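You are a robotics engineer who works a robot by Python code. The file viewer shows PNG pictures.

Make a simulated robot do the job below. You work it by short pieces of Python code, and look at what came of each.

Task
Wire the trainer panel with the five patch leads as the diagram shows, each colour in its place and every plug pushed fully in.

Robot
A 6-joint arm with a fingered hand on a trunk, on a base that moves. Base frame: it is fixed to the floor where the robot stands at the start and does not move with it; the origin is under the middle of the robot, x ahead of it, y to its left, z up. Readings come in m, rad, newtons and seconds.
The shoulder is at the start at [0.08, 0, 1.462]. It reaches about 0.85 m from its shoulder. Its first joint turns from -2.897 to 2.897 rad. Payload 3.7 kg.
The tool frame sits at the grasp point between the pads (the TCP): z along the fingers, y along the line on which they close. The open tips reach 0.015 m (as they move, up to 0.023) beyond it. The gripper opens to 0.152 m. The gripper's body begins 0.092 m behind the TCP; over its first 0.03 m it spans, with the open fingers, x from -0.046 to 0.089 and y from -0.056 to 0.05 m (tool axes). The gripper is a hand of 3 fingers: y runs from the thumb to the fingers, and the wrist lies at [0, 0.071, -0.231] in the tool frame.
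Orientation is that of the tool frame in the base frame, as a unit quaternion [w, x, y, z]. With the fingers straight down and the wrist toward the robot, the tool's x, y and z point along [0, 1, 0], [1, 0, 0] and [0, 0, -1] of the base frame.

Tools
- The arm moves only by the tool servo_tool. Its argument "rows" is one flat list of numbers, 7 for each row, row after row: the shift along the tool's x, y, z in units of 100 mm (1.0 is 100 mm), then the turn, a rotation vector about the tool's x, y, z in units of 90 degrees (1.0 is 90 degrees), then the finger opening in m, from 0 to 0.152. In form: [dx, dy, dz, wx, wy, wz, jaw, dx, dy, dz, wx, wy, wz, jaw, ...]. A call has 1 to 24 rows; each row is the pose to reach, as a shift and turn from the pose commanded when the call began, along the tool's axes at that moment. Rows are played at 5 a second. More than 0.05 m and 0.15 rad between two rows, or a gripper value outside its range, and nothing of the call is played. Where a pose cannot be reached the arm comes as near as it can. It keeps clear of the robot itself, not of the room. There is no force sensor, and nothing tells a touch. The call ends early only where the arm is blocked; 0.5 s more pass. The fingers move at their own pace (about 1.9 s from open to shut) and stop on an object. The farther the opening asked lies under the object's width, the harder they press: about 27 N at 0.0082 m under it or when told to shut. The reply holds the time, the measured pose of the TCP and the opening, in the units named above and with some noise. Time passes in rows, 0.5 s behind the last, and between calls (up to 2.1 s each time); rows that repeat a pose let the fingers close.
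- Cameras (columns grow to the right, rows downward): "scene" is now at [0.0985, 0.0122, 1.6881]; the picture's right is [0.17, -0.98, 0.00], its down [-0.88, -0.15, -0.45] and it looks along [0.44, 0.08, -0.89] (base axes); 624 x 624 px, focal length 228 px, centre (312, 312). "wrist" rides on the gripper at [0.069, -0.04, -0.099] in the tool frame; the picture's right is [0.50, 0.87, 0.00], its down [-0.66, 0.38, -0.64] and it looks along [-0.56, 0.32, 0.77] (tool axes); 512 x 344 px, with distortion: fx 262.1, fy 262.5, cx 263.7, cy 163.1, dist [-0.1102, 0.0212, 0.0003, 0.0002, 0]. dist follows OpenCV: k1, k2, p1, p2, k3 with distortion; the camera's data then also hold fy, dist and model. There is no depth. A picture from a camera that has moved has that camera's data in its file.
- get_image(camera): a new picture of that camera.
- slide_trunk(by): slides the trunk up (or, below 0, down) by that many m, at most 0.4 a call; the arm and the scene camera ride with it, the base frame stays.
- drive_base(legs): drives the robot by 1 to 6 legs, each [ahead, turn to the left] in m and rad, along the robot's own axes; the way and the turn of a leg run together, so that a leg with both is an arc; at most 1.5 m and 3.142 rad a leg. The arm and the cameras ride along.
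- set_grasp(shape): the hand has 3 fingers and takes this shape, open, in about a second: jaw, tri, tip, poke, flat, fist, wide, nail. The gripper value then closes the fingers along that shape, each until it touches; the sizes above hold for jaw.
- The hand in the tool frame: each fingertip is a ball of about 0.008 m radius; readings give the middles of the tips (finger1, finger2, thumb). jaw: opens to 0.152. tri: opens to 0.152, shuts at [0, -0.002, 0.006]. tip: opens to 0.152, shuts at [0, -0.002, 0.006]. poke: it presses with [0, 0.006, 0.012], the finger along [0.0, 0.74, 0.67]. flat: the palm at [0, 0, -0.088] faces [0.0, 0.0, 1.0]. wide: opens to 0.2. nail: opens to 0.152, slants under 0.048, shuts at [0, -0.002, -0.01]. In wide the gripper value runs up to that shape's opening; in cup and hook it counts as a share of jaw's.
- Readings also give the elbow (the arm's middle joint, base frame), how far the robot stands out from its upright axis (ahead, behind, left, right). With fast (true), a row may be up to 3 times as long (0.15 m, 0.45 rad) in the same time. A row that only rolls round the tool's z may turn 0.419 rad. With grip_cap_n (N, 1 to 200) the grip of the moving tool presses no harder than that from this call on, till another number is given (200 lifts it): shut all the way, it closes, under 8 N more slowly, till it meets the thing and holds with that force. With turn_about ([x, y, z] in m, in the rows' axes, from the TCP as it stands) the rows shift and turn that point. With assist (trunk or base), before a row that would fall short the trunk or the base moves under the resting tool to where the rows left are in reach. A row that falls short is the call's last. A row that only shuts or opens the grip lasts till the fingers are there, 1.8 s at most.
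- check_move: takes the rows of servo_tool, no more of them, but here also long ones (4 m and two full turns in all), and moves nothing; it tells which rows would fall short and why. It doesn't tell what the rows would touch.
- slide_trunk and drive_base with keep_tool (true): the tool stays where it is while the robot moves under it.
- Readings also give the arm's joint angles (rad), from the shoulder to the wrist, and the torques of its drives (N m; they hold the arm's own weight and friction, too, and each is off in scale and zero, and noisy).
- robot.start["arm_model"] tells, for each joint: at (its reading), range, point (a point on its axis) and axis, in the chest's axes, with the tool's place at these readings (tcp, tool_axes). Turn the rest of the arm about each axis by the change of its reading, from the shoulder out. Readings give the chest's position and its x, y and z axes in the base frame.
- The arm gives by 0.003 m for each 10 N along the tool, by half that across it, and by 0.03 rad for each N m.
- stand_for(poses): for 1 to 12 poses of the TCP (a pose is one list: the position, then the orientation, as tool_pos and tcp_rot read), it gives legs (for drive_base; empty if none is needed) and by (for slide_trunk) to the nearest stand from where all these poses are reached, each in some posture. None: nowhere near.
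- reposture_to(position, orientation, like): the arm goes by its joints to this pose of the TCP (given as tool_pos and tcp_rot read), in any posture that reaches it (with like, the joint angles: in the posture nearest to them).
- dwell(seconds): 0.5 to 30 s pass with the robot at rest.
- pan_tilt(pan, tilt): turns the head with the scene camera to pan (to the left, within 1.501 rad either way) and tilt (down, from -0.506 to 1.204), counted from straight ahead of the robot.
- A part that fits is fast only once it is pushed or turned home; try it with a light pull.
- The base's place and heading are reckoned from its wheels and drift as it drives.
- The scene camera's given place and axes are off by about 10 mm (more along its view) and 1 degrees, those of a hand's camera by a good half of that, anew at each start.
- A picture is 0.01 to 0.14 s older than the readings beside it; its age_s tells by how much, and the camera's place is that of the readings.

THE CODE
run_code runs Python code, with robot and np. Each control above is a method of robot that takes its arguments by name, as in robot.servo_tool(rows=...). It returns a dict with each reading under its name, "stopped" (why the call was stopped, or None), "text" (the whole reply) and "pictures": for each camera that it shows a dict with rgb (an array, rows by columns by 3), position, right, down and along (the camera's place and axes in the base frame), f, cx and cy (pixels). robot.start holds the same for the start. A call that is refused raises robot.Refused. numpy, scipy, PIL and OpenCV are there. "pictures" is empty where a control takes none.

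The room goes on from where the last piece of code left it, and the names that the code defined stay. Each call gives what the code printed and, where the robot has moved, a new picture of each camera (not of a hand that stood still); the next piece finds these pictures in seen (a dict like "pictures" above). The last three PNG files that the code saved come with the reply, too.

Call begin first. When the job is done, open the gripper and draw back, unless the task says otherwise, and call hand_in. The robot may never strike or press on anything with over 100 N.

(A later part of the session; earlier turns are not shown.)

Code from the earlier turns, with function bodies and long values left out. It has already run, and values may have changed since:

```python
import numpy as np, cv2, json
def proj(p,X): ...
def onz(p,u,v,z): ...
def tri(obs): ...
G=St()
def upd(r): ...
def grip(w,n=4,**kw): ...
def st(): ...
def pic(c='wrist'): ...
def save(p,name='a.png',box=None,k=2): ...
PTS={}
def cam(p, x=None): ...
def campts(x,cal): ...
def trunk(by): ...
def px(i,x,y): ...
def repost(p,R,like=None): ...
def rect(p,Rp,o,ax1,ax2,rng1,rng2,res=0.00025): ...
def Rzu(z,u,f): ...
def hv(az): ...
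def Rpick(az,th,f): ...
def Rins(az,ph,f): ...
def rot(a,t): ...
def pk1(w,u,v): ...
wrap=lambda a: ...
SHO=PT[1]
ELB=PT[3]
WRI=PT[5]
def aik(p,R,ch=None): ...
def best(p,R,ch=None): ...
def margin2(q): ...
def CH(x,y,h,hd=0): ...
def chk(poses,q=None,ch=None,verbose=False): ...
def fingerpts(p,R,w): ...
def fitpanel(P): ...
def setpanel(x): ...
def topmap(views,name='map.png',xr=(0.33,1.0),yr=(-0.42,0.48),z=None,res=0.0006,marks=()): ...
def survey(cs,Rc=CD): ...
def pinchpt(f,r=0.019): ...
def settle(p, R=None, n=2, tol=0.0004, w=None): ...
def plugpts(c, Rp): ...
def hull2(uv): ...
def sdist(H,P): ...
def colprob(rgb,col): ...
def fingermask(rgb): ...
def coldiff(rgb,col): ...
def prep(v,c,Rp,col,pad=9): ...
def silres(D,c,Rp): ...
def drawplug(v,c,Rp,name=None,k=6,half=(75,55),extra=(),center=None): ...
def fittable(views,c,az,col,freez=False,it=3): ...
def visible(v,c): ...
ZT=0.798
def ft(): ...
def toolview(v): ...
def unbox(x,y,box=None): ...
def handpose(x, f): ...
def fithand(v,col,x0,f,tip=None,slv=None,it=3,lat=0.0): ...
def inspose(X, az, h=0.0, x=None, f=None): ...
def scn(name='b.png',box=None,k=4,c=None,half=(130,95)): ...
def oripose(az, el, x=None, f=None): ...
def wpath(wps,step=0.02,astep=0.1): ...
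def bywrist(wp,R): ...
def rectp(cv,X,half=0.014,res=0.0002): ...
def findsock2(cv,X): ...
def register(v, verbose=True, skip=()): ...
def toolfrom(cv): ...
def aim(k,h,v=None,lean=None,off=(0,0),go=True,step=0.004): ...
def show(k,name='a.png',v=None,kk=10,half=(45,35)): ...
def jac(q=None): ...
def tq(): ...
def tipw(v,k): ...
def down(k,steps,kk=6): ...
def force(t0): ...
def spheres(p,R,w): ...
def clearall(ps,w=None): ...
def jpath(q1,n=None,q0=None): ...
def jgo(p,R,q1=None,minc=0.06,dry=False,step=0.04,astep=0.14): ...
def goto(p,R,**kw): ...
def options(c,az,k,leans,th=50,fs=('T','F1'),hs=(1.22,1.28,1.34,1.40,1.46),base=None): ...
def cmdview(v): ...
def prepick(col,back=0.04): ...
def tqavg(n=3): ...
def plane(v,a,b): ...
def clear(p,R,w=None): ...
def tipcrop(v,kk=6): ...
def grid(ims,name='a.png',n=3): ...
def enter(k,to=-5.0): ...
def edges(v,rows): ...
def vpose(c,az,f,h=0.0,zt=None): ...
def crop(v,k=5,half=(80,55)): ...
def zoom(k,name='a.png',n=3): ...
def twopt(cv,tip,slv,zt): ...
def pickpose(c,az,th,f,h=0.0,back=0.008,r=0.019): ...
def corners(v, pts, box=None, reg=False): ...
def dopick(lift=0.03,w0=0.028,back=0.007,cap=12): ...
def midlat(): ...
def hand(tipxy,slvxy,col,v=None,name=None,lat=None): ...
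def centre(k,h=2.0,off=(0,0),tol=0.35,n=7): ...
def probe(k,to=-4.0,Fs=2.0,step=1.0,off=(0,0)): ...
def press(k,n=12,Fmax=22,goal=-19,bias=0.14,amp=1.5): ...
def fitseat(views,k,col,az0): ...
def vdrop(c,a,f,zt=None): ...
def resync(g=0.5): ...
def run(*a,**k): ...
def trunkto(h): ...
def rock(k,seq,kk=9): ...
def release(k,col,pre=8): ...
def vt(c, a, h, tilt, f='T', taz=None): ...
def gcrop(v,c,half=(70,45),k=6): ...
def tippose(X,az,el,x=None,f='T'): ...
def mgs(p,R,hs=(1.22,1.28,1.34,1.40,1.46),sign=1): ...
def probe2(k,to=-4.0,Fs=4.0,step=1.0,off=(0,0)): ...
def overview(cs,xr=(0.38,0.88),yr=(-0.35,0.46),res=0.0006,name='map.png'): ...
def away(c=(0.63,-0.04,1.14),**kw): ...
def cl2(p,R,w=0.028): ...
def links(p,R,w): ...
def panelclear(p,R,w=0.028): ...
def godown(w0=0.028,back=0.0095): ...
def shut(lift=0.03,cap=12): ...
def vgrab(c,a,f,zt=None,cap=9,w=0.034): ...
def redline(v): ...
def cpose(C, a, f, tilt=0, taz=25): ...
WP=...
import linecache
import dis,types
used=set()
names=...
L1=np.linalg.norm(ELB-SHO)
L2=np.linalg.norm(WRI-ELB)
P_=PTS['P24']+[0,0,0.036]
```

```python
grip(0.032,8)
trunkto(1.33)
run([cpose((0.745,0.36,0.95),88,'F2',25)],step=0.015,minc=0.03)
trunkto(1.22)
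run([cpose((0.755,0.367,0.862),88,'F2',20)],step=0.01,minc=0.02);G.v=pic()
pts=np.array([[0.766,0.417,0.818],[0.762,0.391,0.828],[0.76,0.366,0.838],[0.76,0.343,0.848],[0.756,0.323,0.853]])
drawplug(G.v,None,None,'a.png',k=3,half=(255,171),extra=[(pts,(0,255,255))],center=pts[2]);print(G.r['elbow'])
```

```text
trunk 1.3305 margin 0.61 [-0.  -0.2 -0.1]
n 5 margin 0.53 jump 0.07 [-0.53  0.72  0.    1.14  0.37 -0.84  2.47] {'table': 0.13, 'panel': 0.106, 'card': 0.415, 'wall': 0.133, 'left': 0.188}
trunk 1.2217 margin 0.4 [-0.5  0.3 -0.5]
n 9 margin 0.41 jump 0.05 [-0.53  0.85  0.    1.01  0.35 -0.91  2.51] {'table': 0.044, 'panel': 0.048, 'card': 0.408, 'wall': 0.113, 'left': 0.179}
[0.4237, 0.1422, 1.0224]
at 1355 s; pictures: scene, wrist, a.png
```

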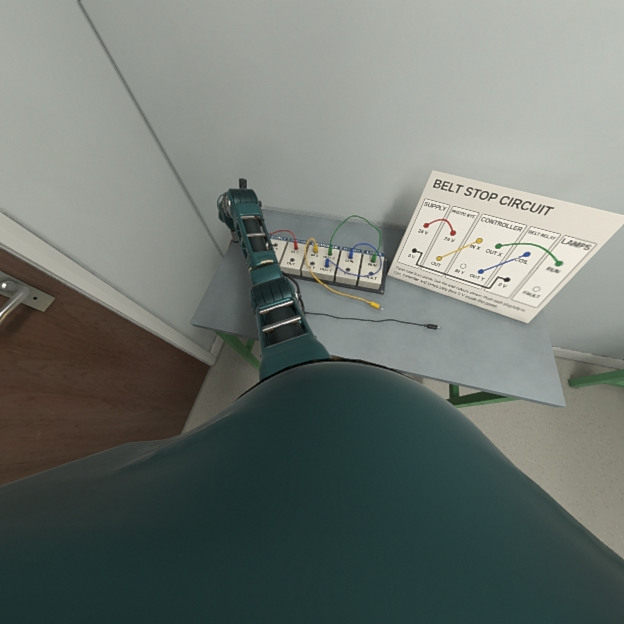

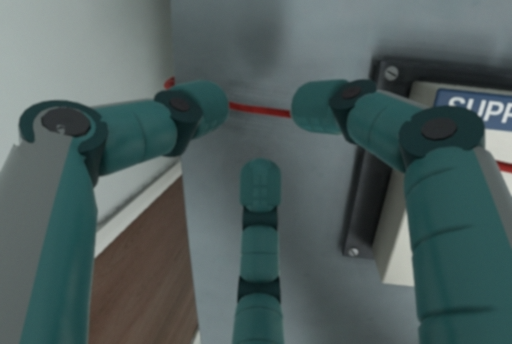

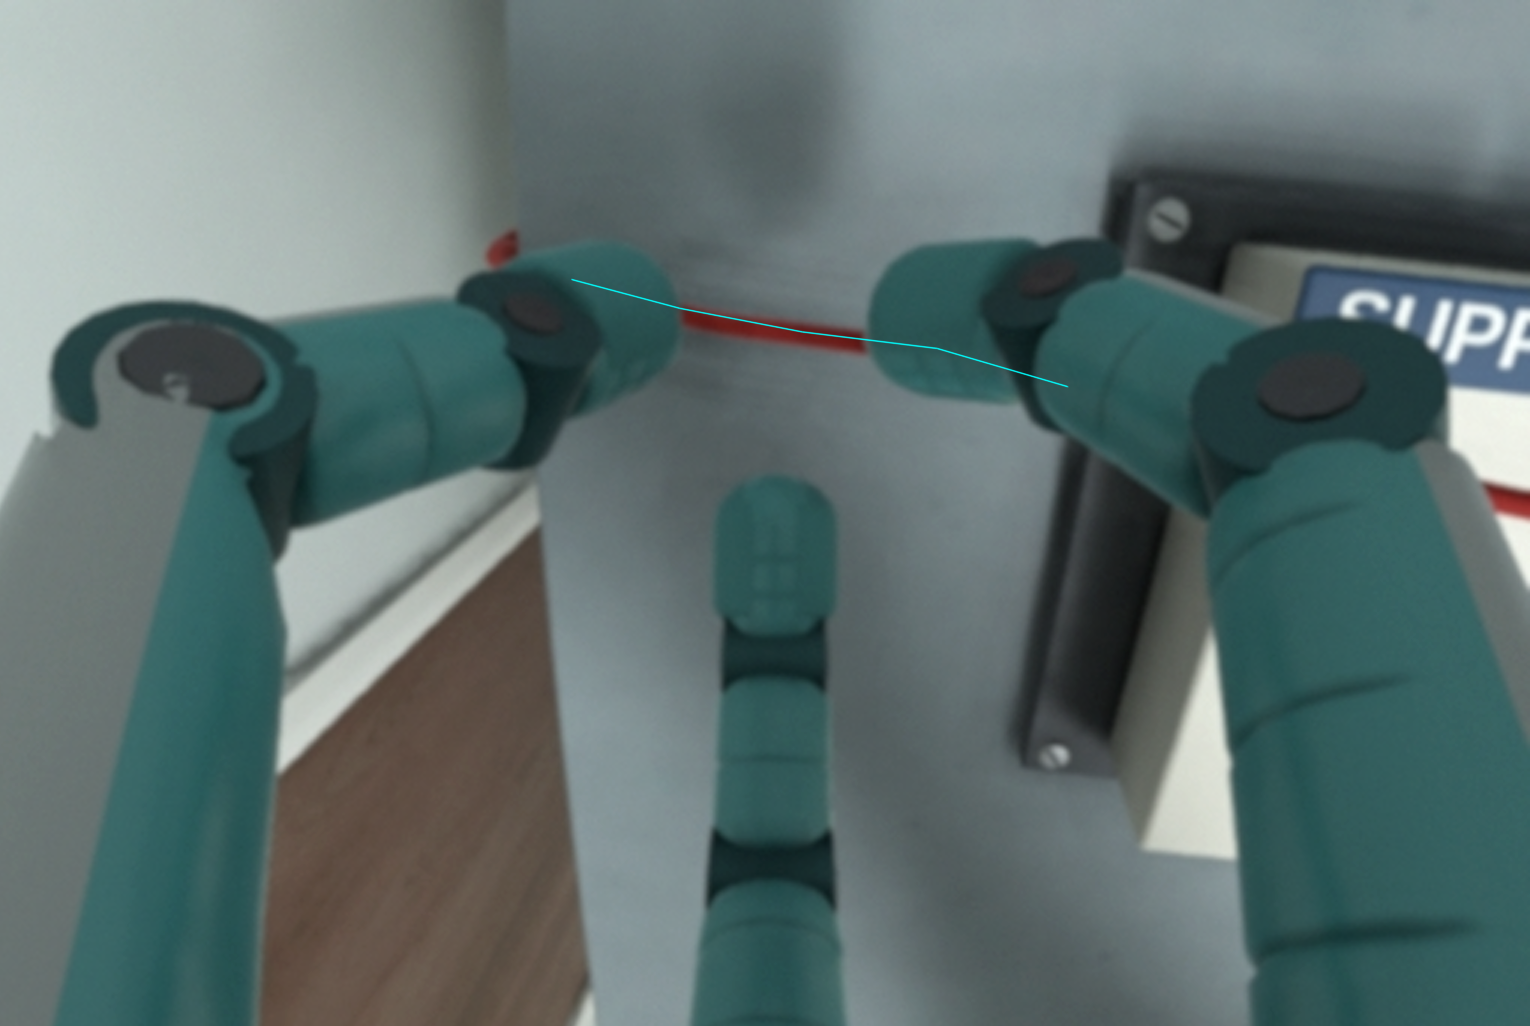

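```python
run([cpose((0.760,0.367,0.859),88,'F2',20)],w=0.036,step=0.005,minc=0.02)
run([cpose((0.773,0.373,0.821),88,'F2',20)],step=0.005,minc=-0.001);i1=crop(pic(),k=4,half=(110,70))
grip(0.0,10,grip_cap_n=6);print(G.r['width'],ft());i2=crop(pic(),k=4,half=(110,70));G.t0=tqavg(2)
run([cpose((0.765,0.378,0.85),88,'F2',20)],step=0.005,minc=-0.001);i3=crop(pic(),k=4,half=(110,70));print(force(G.t0).round(1))
save(np.vstack([np.hstack([i1,i2]),np.hstack([i3,i3*0])]),'a.png',k=1)
```

```text
n 2 margin 0.5 jump 0.02 [-0.53  0.87  0.    0.97  0.37 -0.89  2.5 ] {'table': 0.04, 'panel': 0.045, 'card': 0.406, 'wall': 0.108, 'left': 0.178}
n 9 margin 0.51 jump 0.04 [-0.52  0.94  0.    0.67  0.46 -0.68  2.37] {'table': 0.002, 'panel': 0.025, 'card': 0.398, 'wall': 0.095, 'left': 0.172}
0.0 [[5.8, 2.8, 6.5], [-7.3, 3.9, 7.0], [-0.3, -7.2, 6.1]]
n 7 margin 0.53 jump 0.04 [-0.54  0.91  0.    0.84  0.38 -0.81  2.47] {'table': 0.012, 'panel': 0.033, 'card': 0.4, 'wall': 0.096, 'left': 0.175}
[-0.4 -0.4  0.3]
at 1364 s; pictures: scene, wrist, a.png
```

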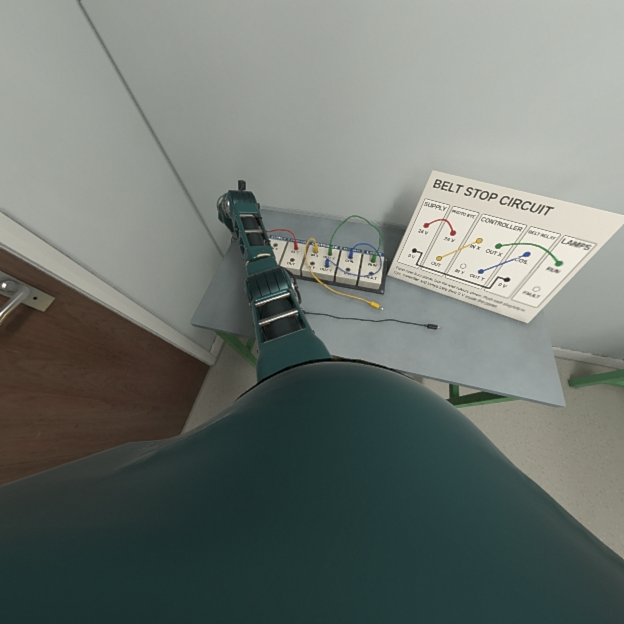

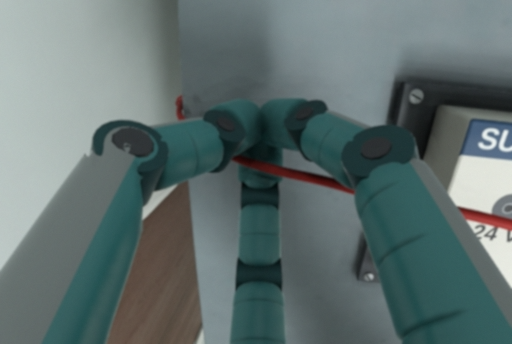

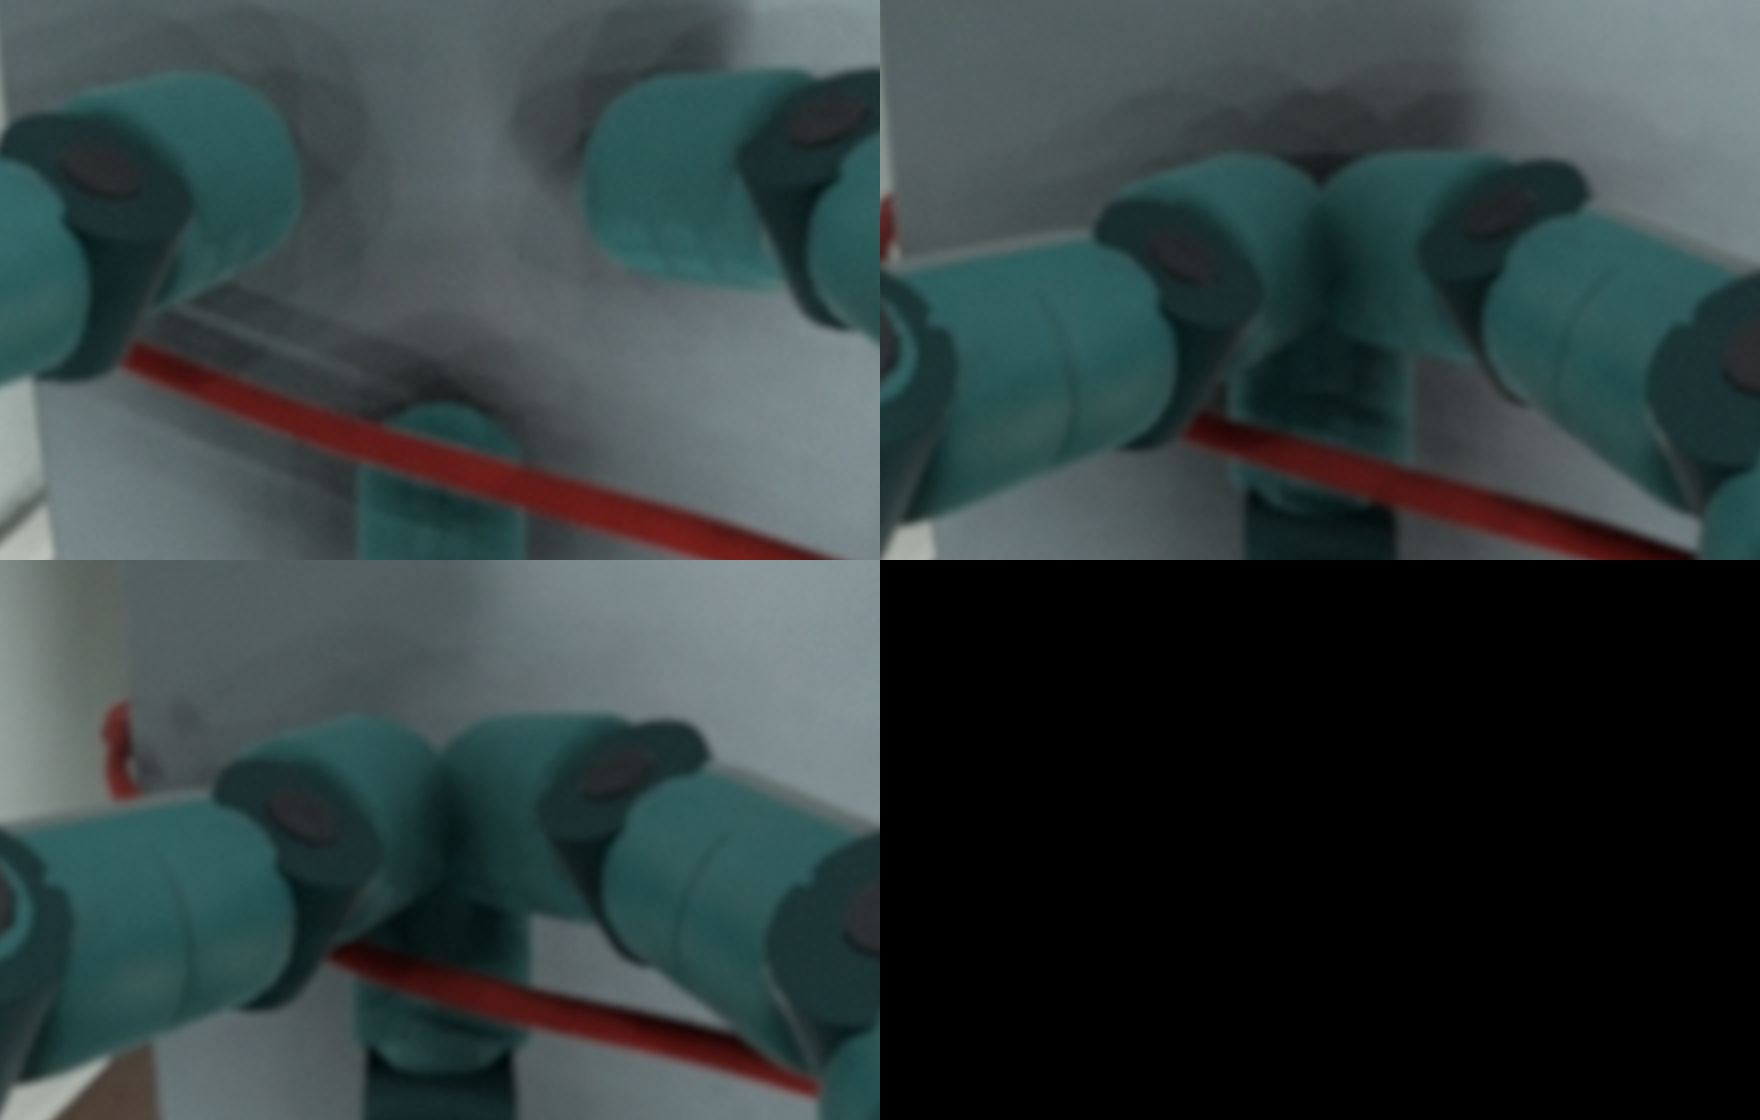

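```python
ims=[]
for C in [(0.76,0.385,0.88),(0.752,0.383,0.91),(0.74,0.372,0.945),(0.71,0.355,0.97)]:
    run([cpose(C,88,'F2',20)],step=0.004,minc=0.01);grip(G.w,2);v=pic();ims.append(v['rgb'])
save(np.vstack([np.hstack(ims[:2]),np.hstack(ims[2:])]),'a.png',k=1.6 if False else 2)
```

```text
n 8 margin 0.46 jump 0.02 [-0.55  0.92  0.    0.93  0.33 -0.9   2.54] {'table': 0.04, 'panel': 0.057, 'card': 0.414, 'wall': 0.103, 'left': 0.168}
n 8 margin 0.41 jump 0.02 [-0.56  0.91  0.    1.06  0.3  -1.01  2.59] {'table': 0.07, 'panel': 0.084, 'card': 0.43, 'wall': 0.109, 'left': 0.168}
n 10 margin 0.37 jump 0.03 [-0.55  0.9   0.    1.23  0.28 -1.16  2.63] {'table': 0.1, 'panel': 0.099, 'card': 0.438, 'wall': 0.117, 'left': 0.171}
n 11 margin 0.31 jump 0.02 [-0.56  0.84  0.    1.47  0.27 -1.34  2.69] {'table': 0.134, 'panel': 0.115, 'card': 0.445, 'wall': 0.13, 'left': 0.183}
at 1376 s; pictures: scene, wrist
```

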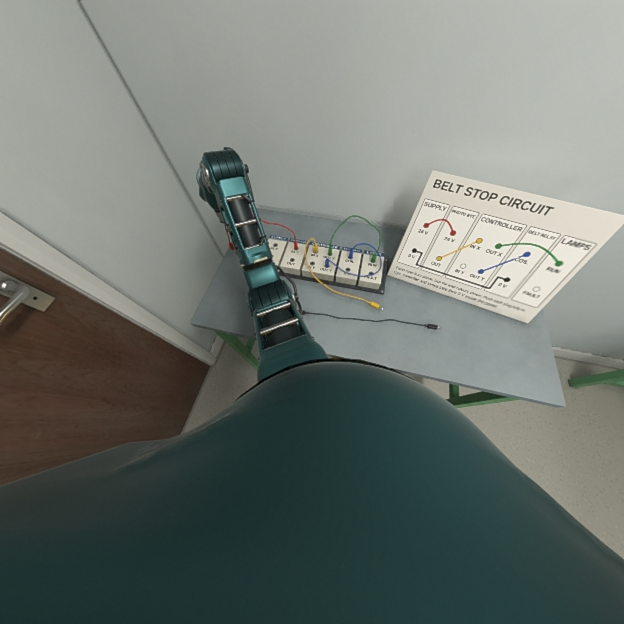

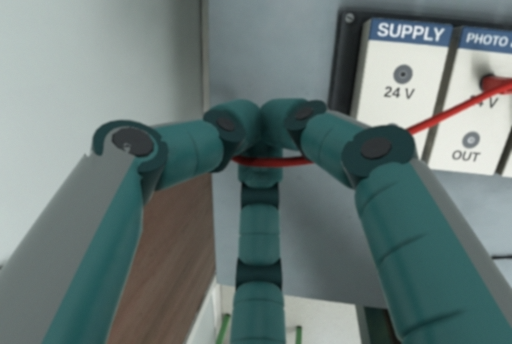

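```python
save(np.vstack([np.hstack(ims[:2]),np.hstack(ims[2:])]),'a.png',k=1)
s=scn('b.png',c=np.array([0.72,0.36,0.88]),half=(60,55),k=8)
```

```text
at 1376 s; pictures: a.png, b.png
```

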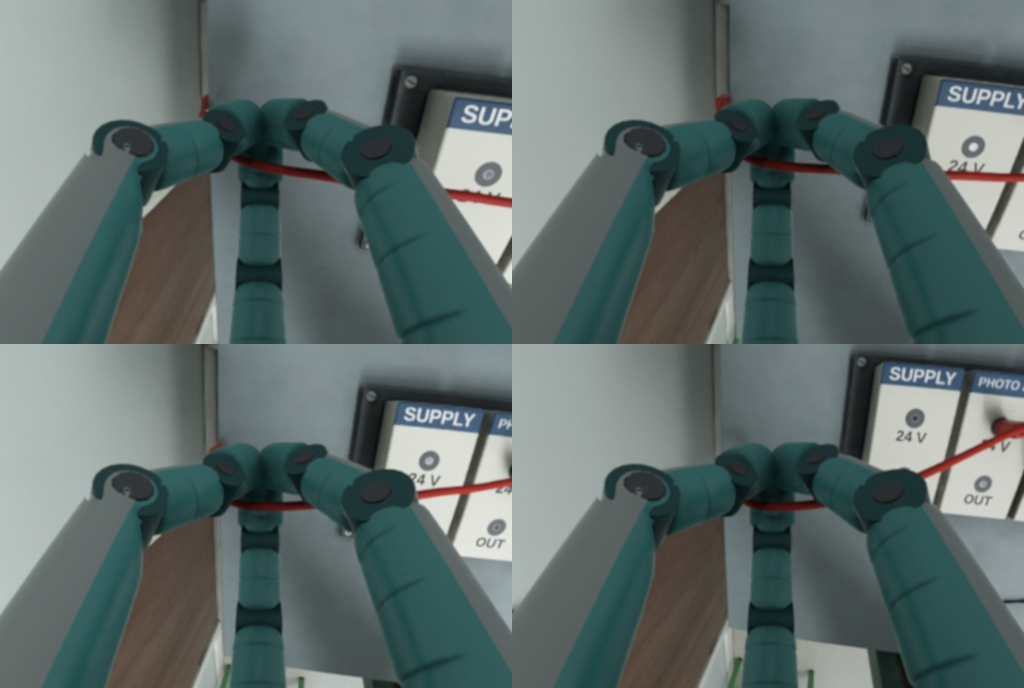

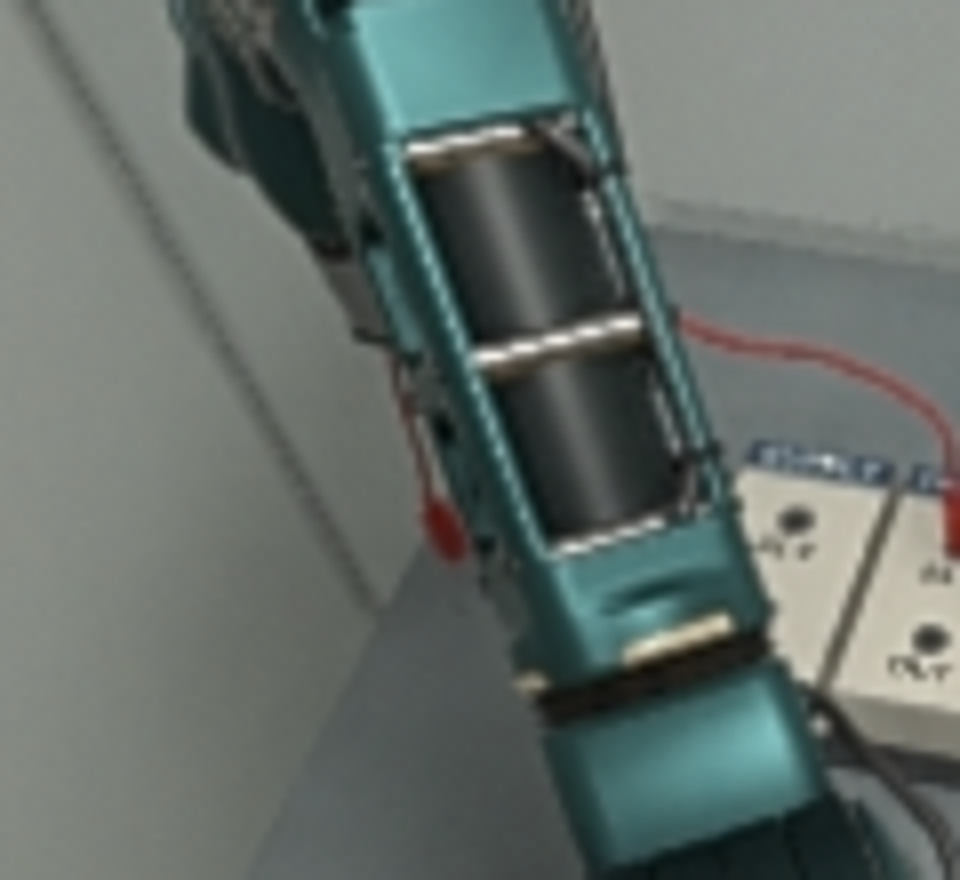

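```python
run([cpose((0.65,0.335,0.965),102,'F2',20)],step=0.006,minc=0.01)
trunkto(1.34)
run([cpose((0.60,0.305,0.96),115,'F2',20),cpose((0.568,0.277,0.952),125,'F2',20)],step=0.006,minc=0.01);upd(robot.dwell(seconds=1.5))
s=scn('b.png',c=np.array([0.58,0.28,0.85]),half=(70,55),k=7)
```

```text
n 11 margin 0.33 jump 0.03 [-0.56  0.72  0.    1.75  0.39 -1.56  2.54] {'table': 0.151, 'panel': 0.114, 'card': 0.444, 'wall': 0.163, 'left': 0.2}
trunk 1.3396 margin 0.44 [-0.3  0.2 -3. ]
n 18 margin 0.41 jump 0.03 [-0.49  0.32  0.    1.94  0.62 -1.6   2.08] {'table': 0.138, 'panel': 0.112, 'card': 0.421, 'wall': 0.226, 'left': 0.216}
at 1387 s; pictures: scene, wrist, b.png
```

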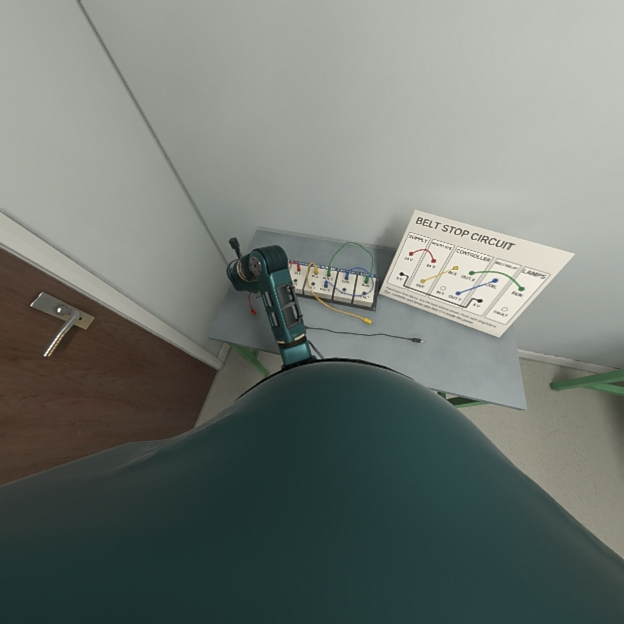

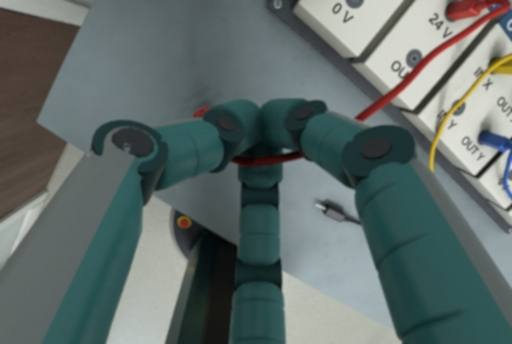

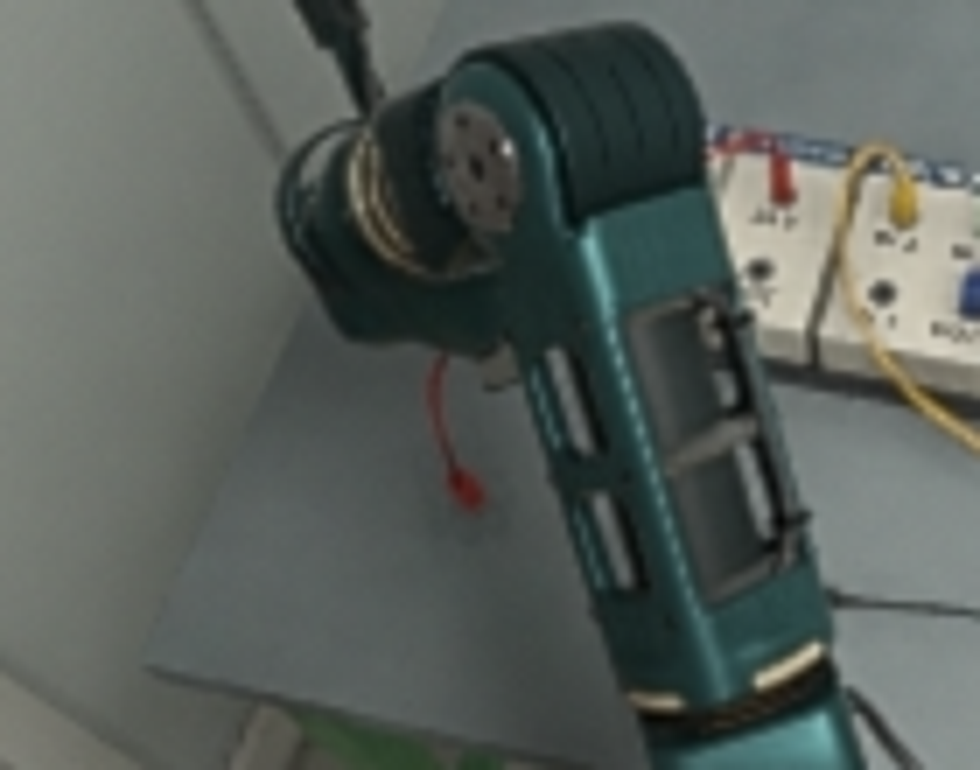

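```python
print(tri([(s,253.5,311.5),(cam(pic()),201,113)]))
ims=[]
for C,a_ in [((0.552,0.26,0.932),128),((0.54,0.225,0.912),128),((0.53,0.195,0.88),125),((0.526,0.175,0.84),120)]:
    run([cpose(C,a_,'F2',20)],step=0.005,minc=0.01);grip(G.w,1);x=pic('scene');u_,v_=proj(x,np.array([0.56,0.27,0.83]))[0].astype(int)
    ims.append(cv2.resize(x['rgb'][v_-35:v_+35,u_-50:u_+50],None,fx=7,fy=7,interpolation=cv2.INTER_CUBIC))
save(np.vstack([np.hstack(ims[:2]),np.hstack(ims[2:])]),'a.png',k=1)
```

```text
(array([0.5329, 0.2998, 0.8163]), [np.float64(0.009878477889459301), np.float64(0.009878477889459256)])
n 7 margin 0.4 jump 0.01 [-0.46  0.24  0.    1.98  0.65 -1.61  2.01] {'table': 0.118, 'panel': 0.117, 'card': 0.406, 'wall': 0.319, 'left': 0.269}
n 9 margin 0.4 jump 0.02 [-0.38  0.15  0.    2.03  0.69 -1.61  1.93] {'table': 0.098, 'panel': 0.112, 'card': 0.373, 'wall': 0.336, 'left': 0.284}
n 9 margin 0.4 jump 0.02 [-0.3   0.05  0.    2.02  0.72 -1.54  1.84] {'table': 0.066, 'panel': 0.105, 'card': 0.338, 'wall': 0.347, 'left': 0.32}
n 9 margin 0.48 jump 0.01 [-0.25 -0.03  0.    1.95  0.75 -1.41  1.77] {'table': 0.026, 'panel': 0.095, 'card': 0.306, 'wall': 0.353, 'left': 0.352}
at 1397 s; pictures: scene, wrist, a.png
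```

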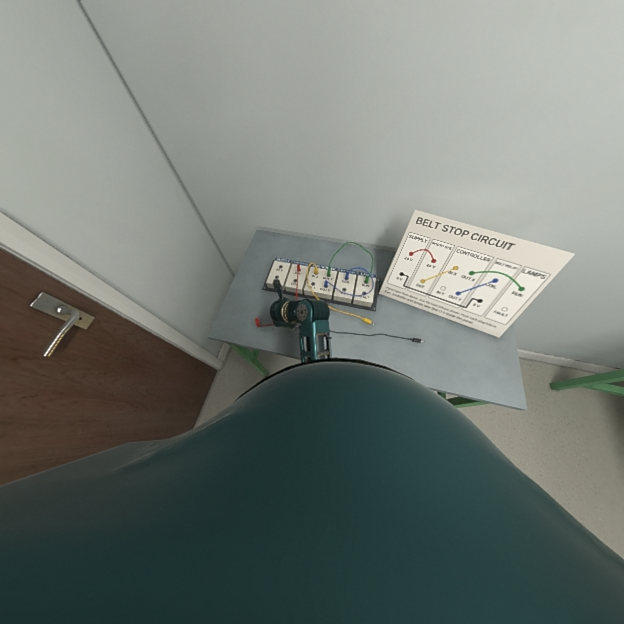

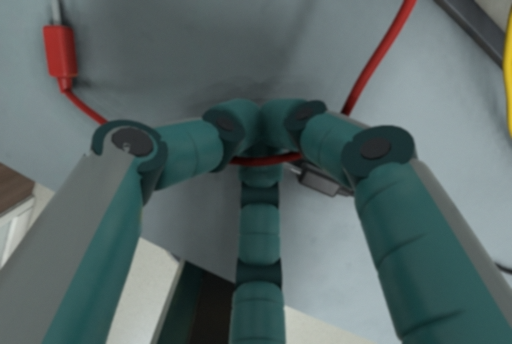

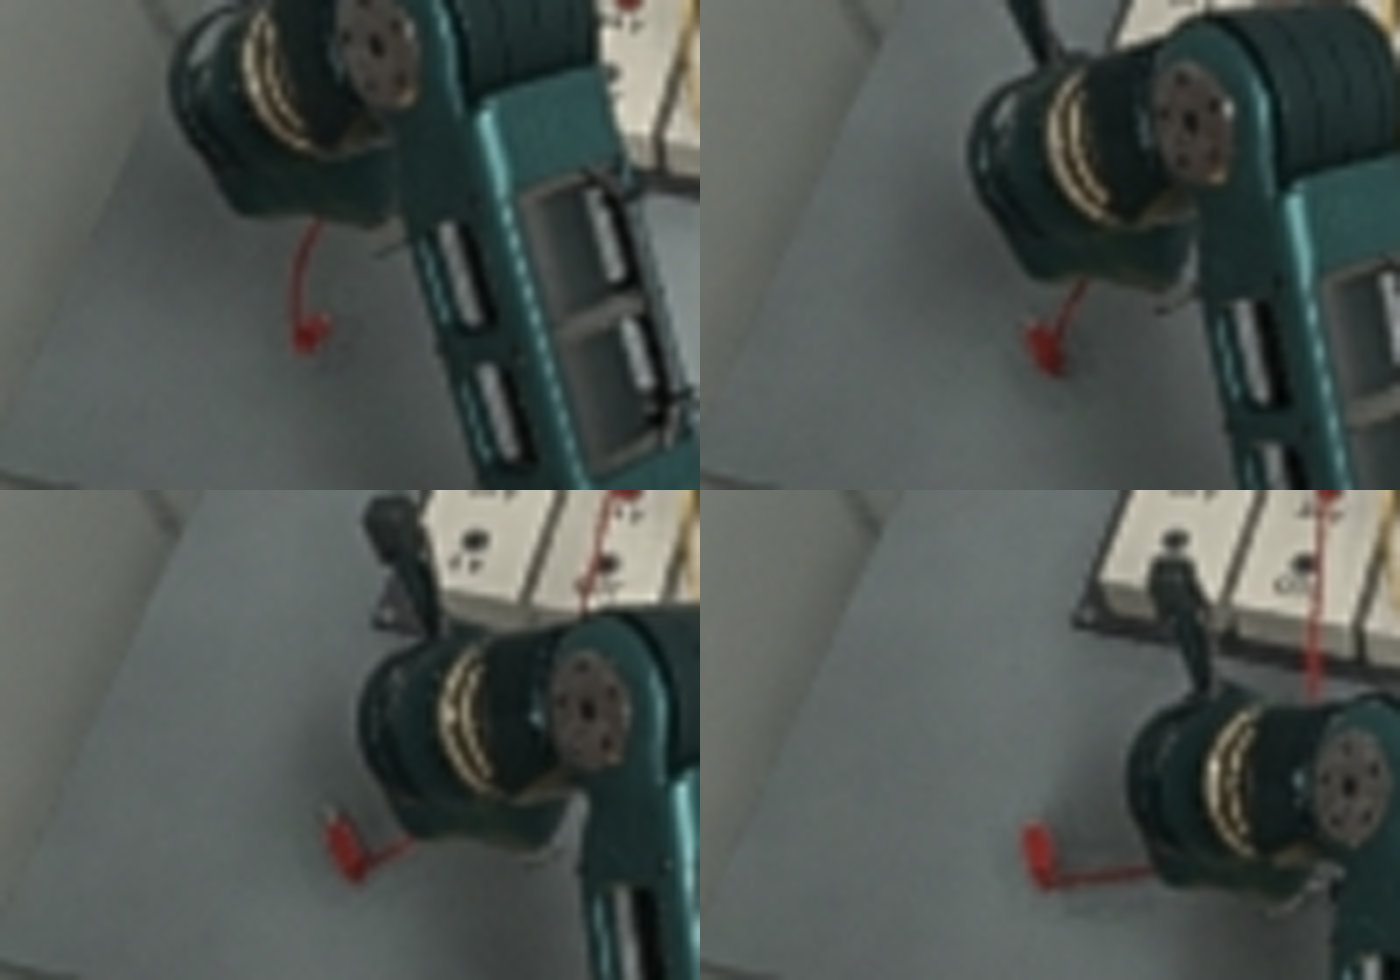

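```python
run([cpose((0.532,0.135,0.842),108,'F2',20)],step=0.004,minc=0.01);grip(G.w,2)
G.v=pic();s=scn('b.png',c=np.array([0.56,0.22,0.83]),half=(60,40),k=8);save(G.v['rgb'],'a.png',k=2)
```

```text
n 11 margin 0.58 jump 0.02 [-0.11 -0.08  0.    1.98  0.78 -1.36  1.84] {'table': 0.026, 'panel': 0.092, 'card': 0.266, 'wall': 0.34, 'left': 0.374}
at 1400 s; pictures: scene, wrist, b.png, a.png
```

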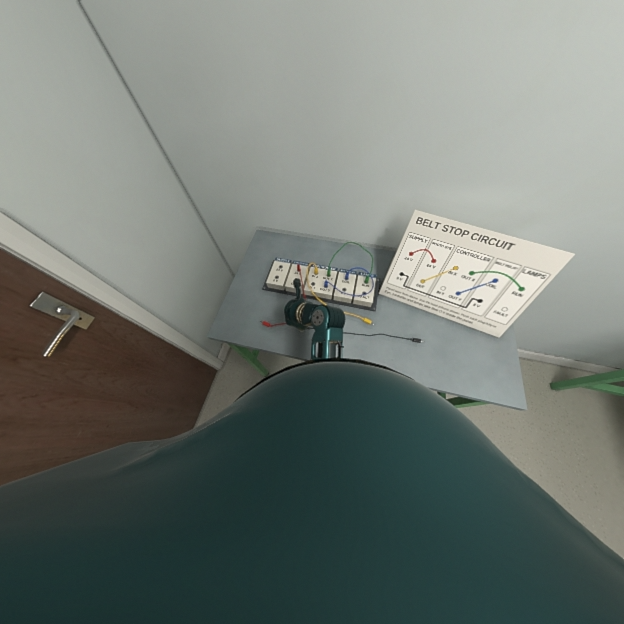

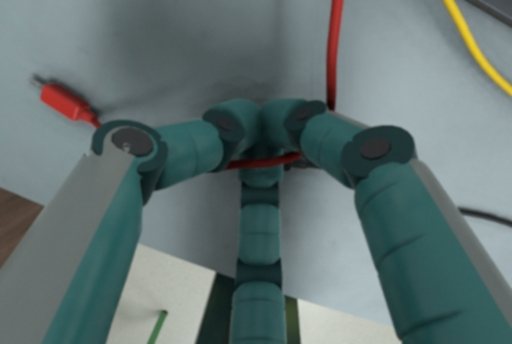

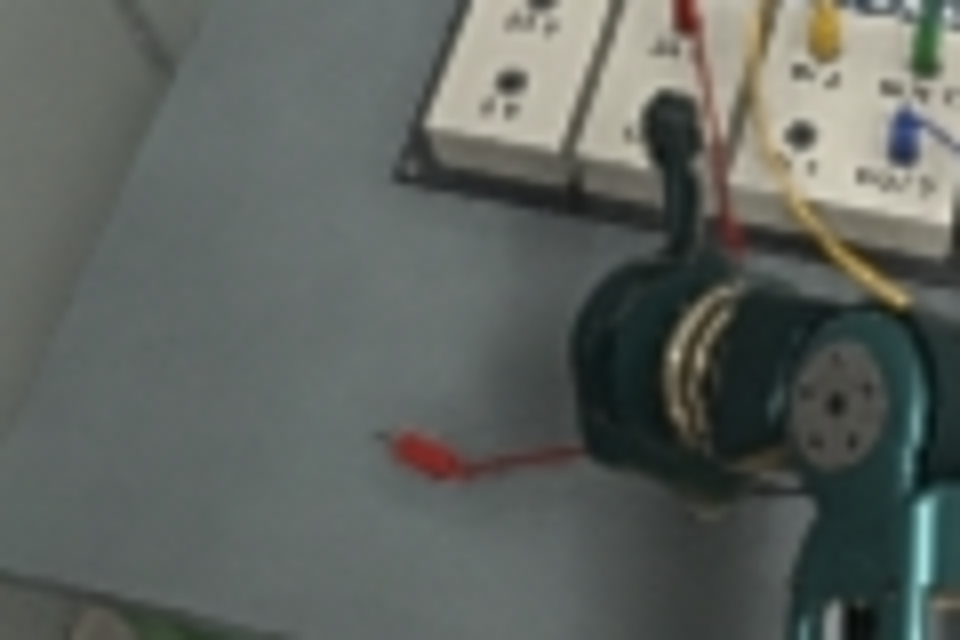

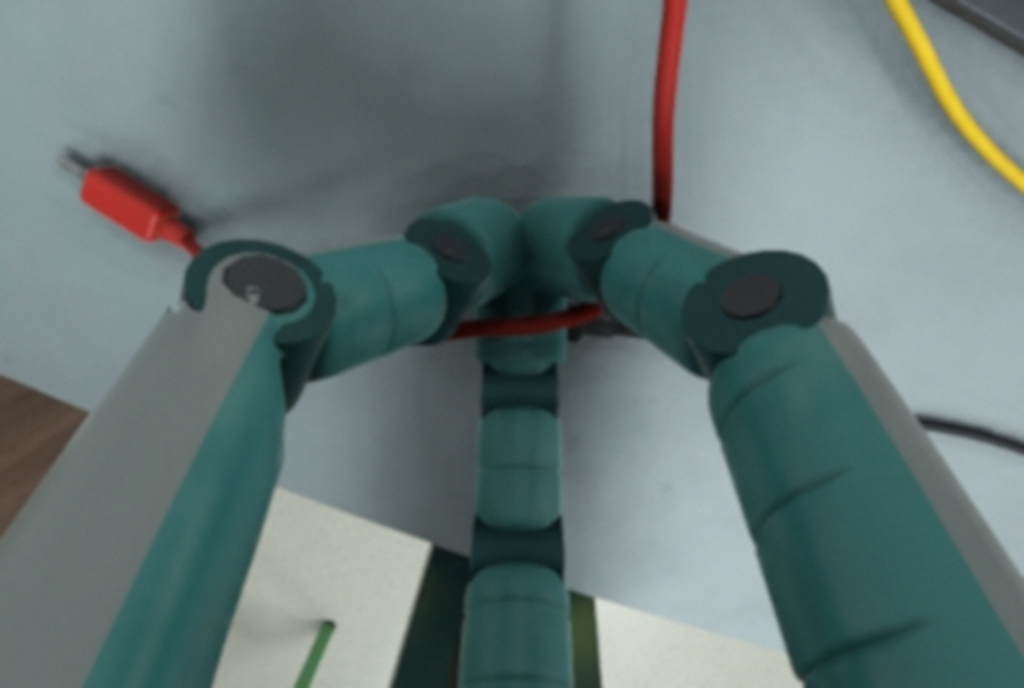

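```python
a=fittable([G.v],onz(cam(G.v),65,102,ZT+0.006),75,'r');print(a)
run([cpose((0.545,0.15,0.826),108,'F2',20)],step=0.006,minc=0.005)
grip(0.04,5,grip_cap_n=200)
run([cpose((0.535,0.17,0.90),108,'F2',20)],step=0.012,minc=0.005)
G.v=pic();save(G.v['rgb'],'a.png',k=2)
G.c,G.az=a[0],a[1];p0,R=pickpose(G.c,G.az,49,'T',back=0.0095);print(mgs(p0,R));ps=jgo(p0-0.035*R[:,2]+[0,0,0.06],R,dry=True)
```

```text
(array([0.5021, 0.2572, 0.804 ]), np.float64(78.40732253172573), np.float64(0.18773627607790794))
n 5 margin 0.6 jump 0.02 [-0.16 -0.04  0.    1.89  0.77 -1.28  1.83] {'table': 0.012, 'panel': 0.074, 'card': 0.266, 'wall': 0.327, 'left': 0.396}
n 7 margin 0.44 jump 0.04 [-0.24  0.    0.    2.13  0.68 -1.45  2.08] {'table': 0.016, 'panel': 0.069, 'card': 0.265, 'wall': 0.328, 'left': 0.366}
[(0.65, 1.9, 1.9), (0.75, 1.7, 1.6), (0.75, 1.4, 1.4), (0.73, 1.1, 1.1), None]
jgo n 15 {'table': 0.063, 'panel': 0.097, 'card': 0.29, 'wall': 0.339, 'left': 0.342} box [0.49 0.17 0.89] [0.53 0.22 0.9 ] [-0.02 -0.08  0.    1.81  1.52 -1.36  1.73]
at 1405 s; pictures: scene, wrist, a.png
```

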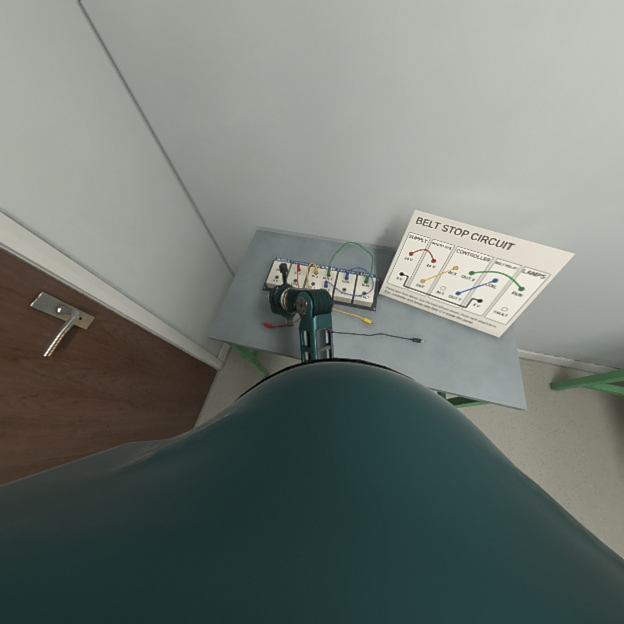

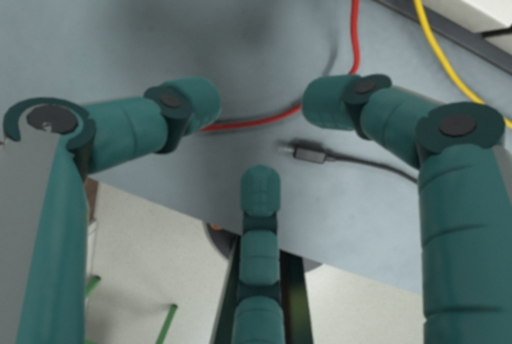

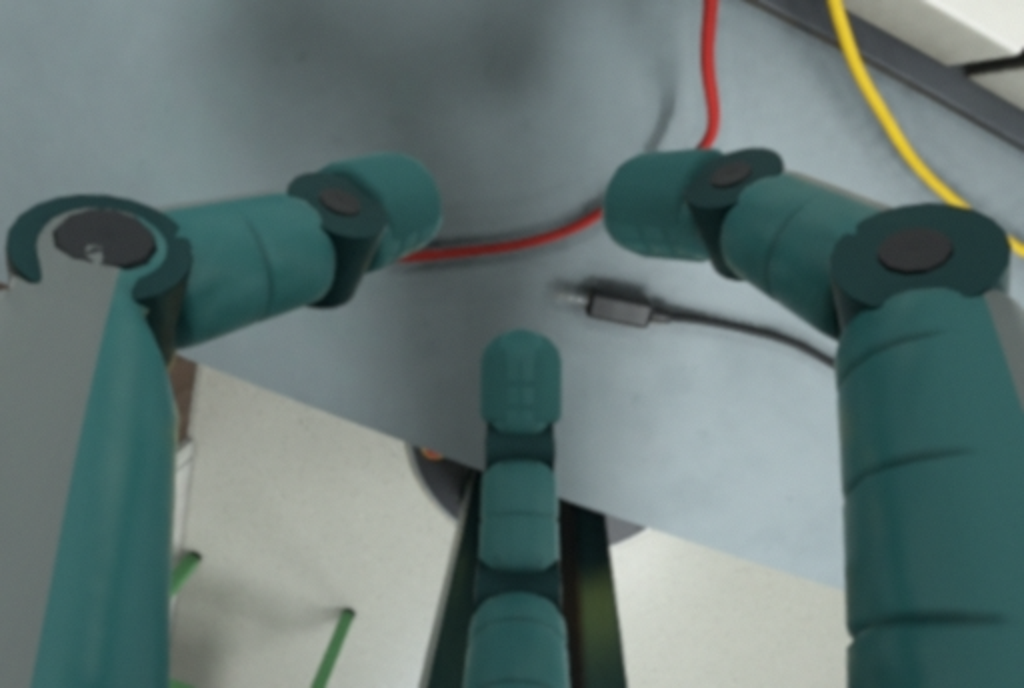

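```python
G.f='T';G.th=49;G.az=82
p0,R=pickpose(G.c,G.az,49,'T',back=0.0095);jgo(p0-0.035*R[:,2]+[0,0,0.05],R,minc=0.04)
prepick('r',back=0.03)
```

```text
jgo n 15 {'table': 0.056, 'panel': 0.096, 'card': 0.272, 'wall': 0.338, 'left': 0.342} box [0.5  0.17 0.88] [0.53 0.22 0.9 ] [-0.   -0.04  0.    1.72  1.54 -1.43  1.69]
n 5 margin 0.58 jump 0.05 [-0.02 -0.02  0.    1.5   1.57 -1.41  1.49] {'table': 0.017, 'panel': 0.092, 'card': 0.247, 'wall': 0.351, 'left': 0.337}
(array([0.4974, 0.253 , 0.804 ]), np.float64(79.8254456462424), np.float64(0.1455461808391364)) (array([0.4982, 0.2512, 0.804 ]), np.float64(80.78596821828172), np.float64(0.17381369923501802))
at 1410 s; pictures: scene, wrist, a.png
```

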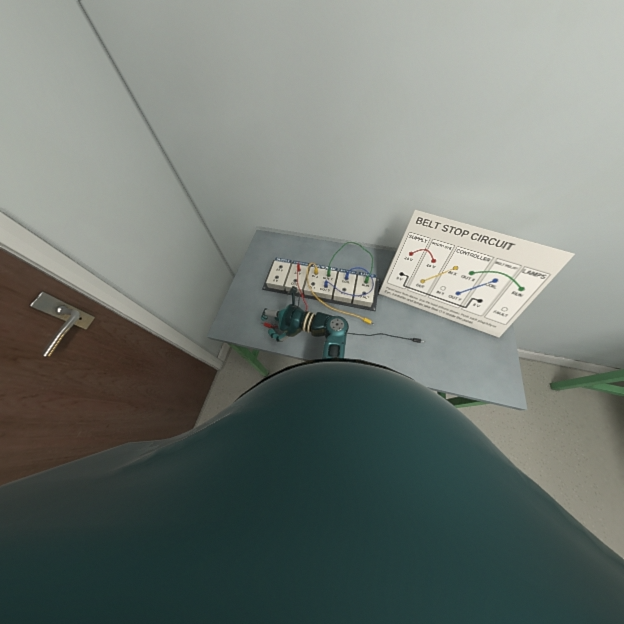

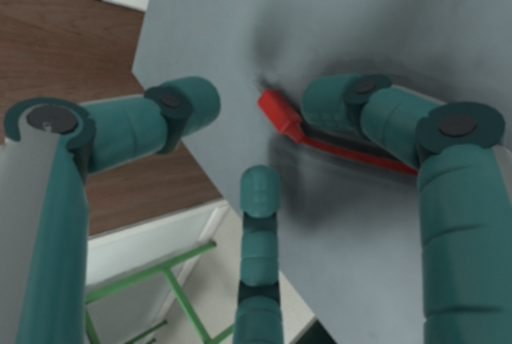

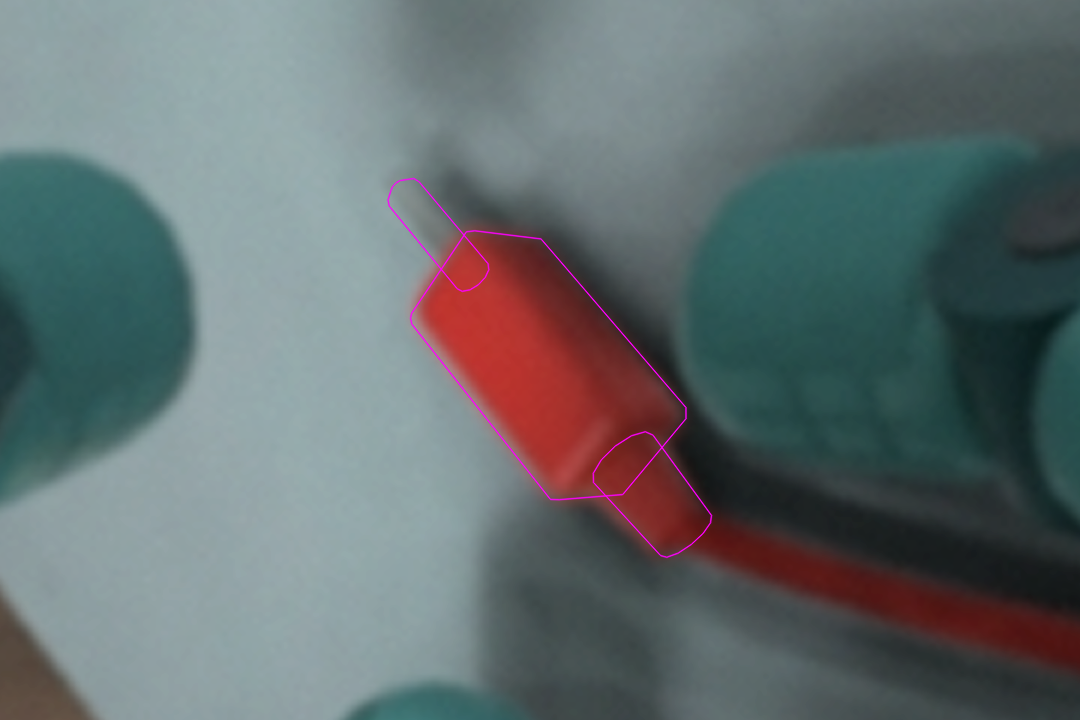

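```python
G.az=79.5
godown();print(fittable([G.v],G.c,G.az,'r'),G.c)
```

```text
n 3 margin 0.64 jump 0.04 [-0.09 -0.05  0.    1.53  1.58 -1.3   1.48] {'table': 0.018, 'panel': 0.097, 'card': 0.253, 'wall': 0.352, 'left': 0.325}
3 [-0.1  0.5 -0.1] | 1 [ 0.  -0.1  0.2] | -1 [-0.4  0.1  2.8] | -2 [-0.5 -1.5  3.9] | -3 [-0.5 -1.8  6. ] | 
(array([0.4981, 0.2503, 0.804 ]), np.float64(79.00902823374541), np.float64(0.16490756088110392)) [0.4978 0.2521 0.804 ]
at 1416 s; pictures: scene, wrist, a.png
```

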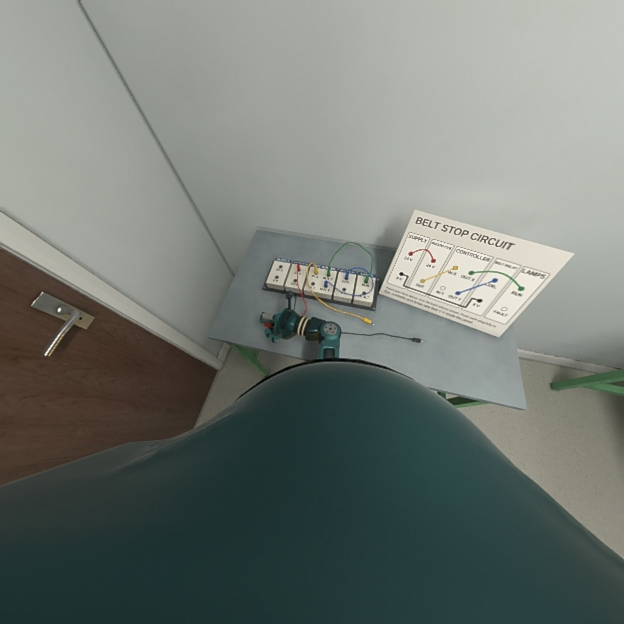

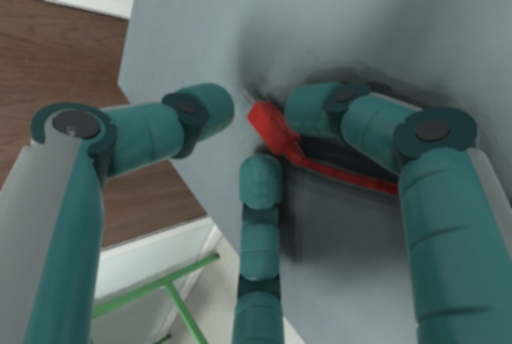

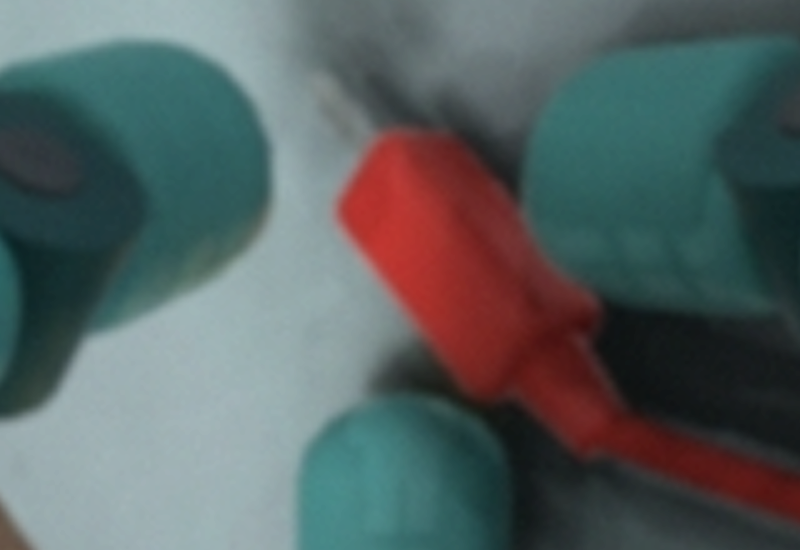

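```python
shut()
```

```text
0.021 [ 0.1 -1.7  5.7] 0.0189 | 0.016 [-0.6 -2.8  7.1] 0.0155 | 0.006 [-0.  -2.2  5.5] 0.0148 | 
 0.0148 [[11.3, 6.7, 5.2], [-11.3, 7.0, 4.5], [0.0, -4.4, 0.2]]
0.0148 [[11.3, 6.7, 5.2], [-11.3, 7.0, 4.5], [0.0, -4.4, 0.2]]
at 1423 s; pictures: scene, wrist, a.png, b.png
```

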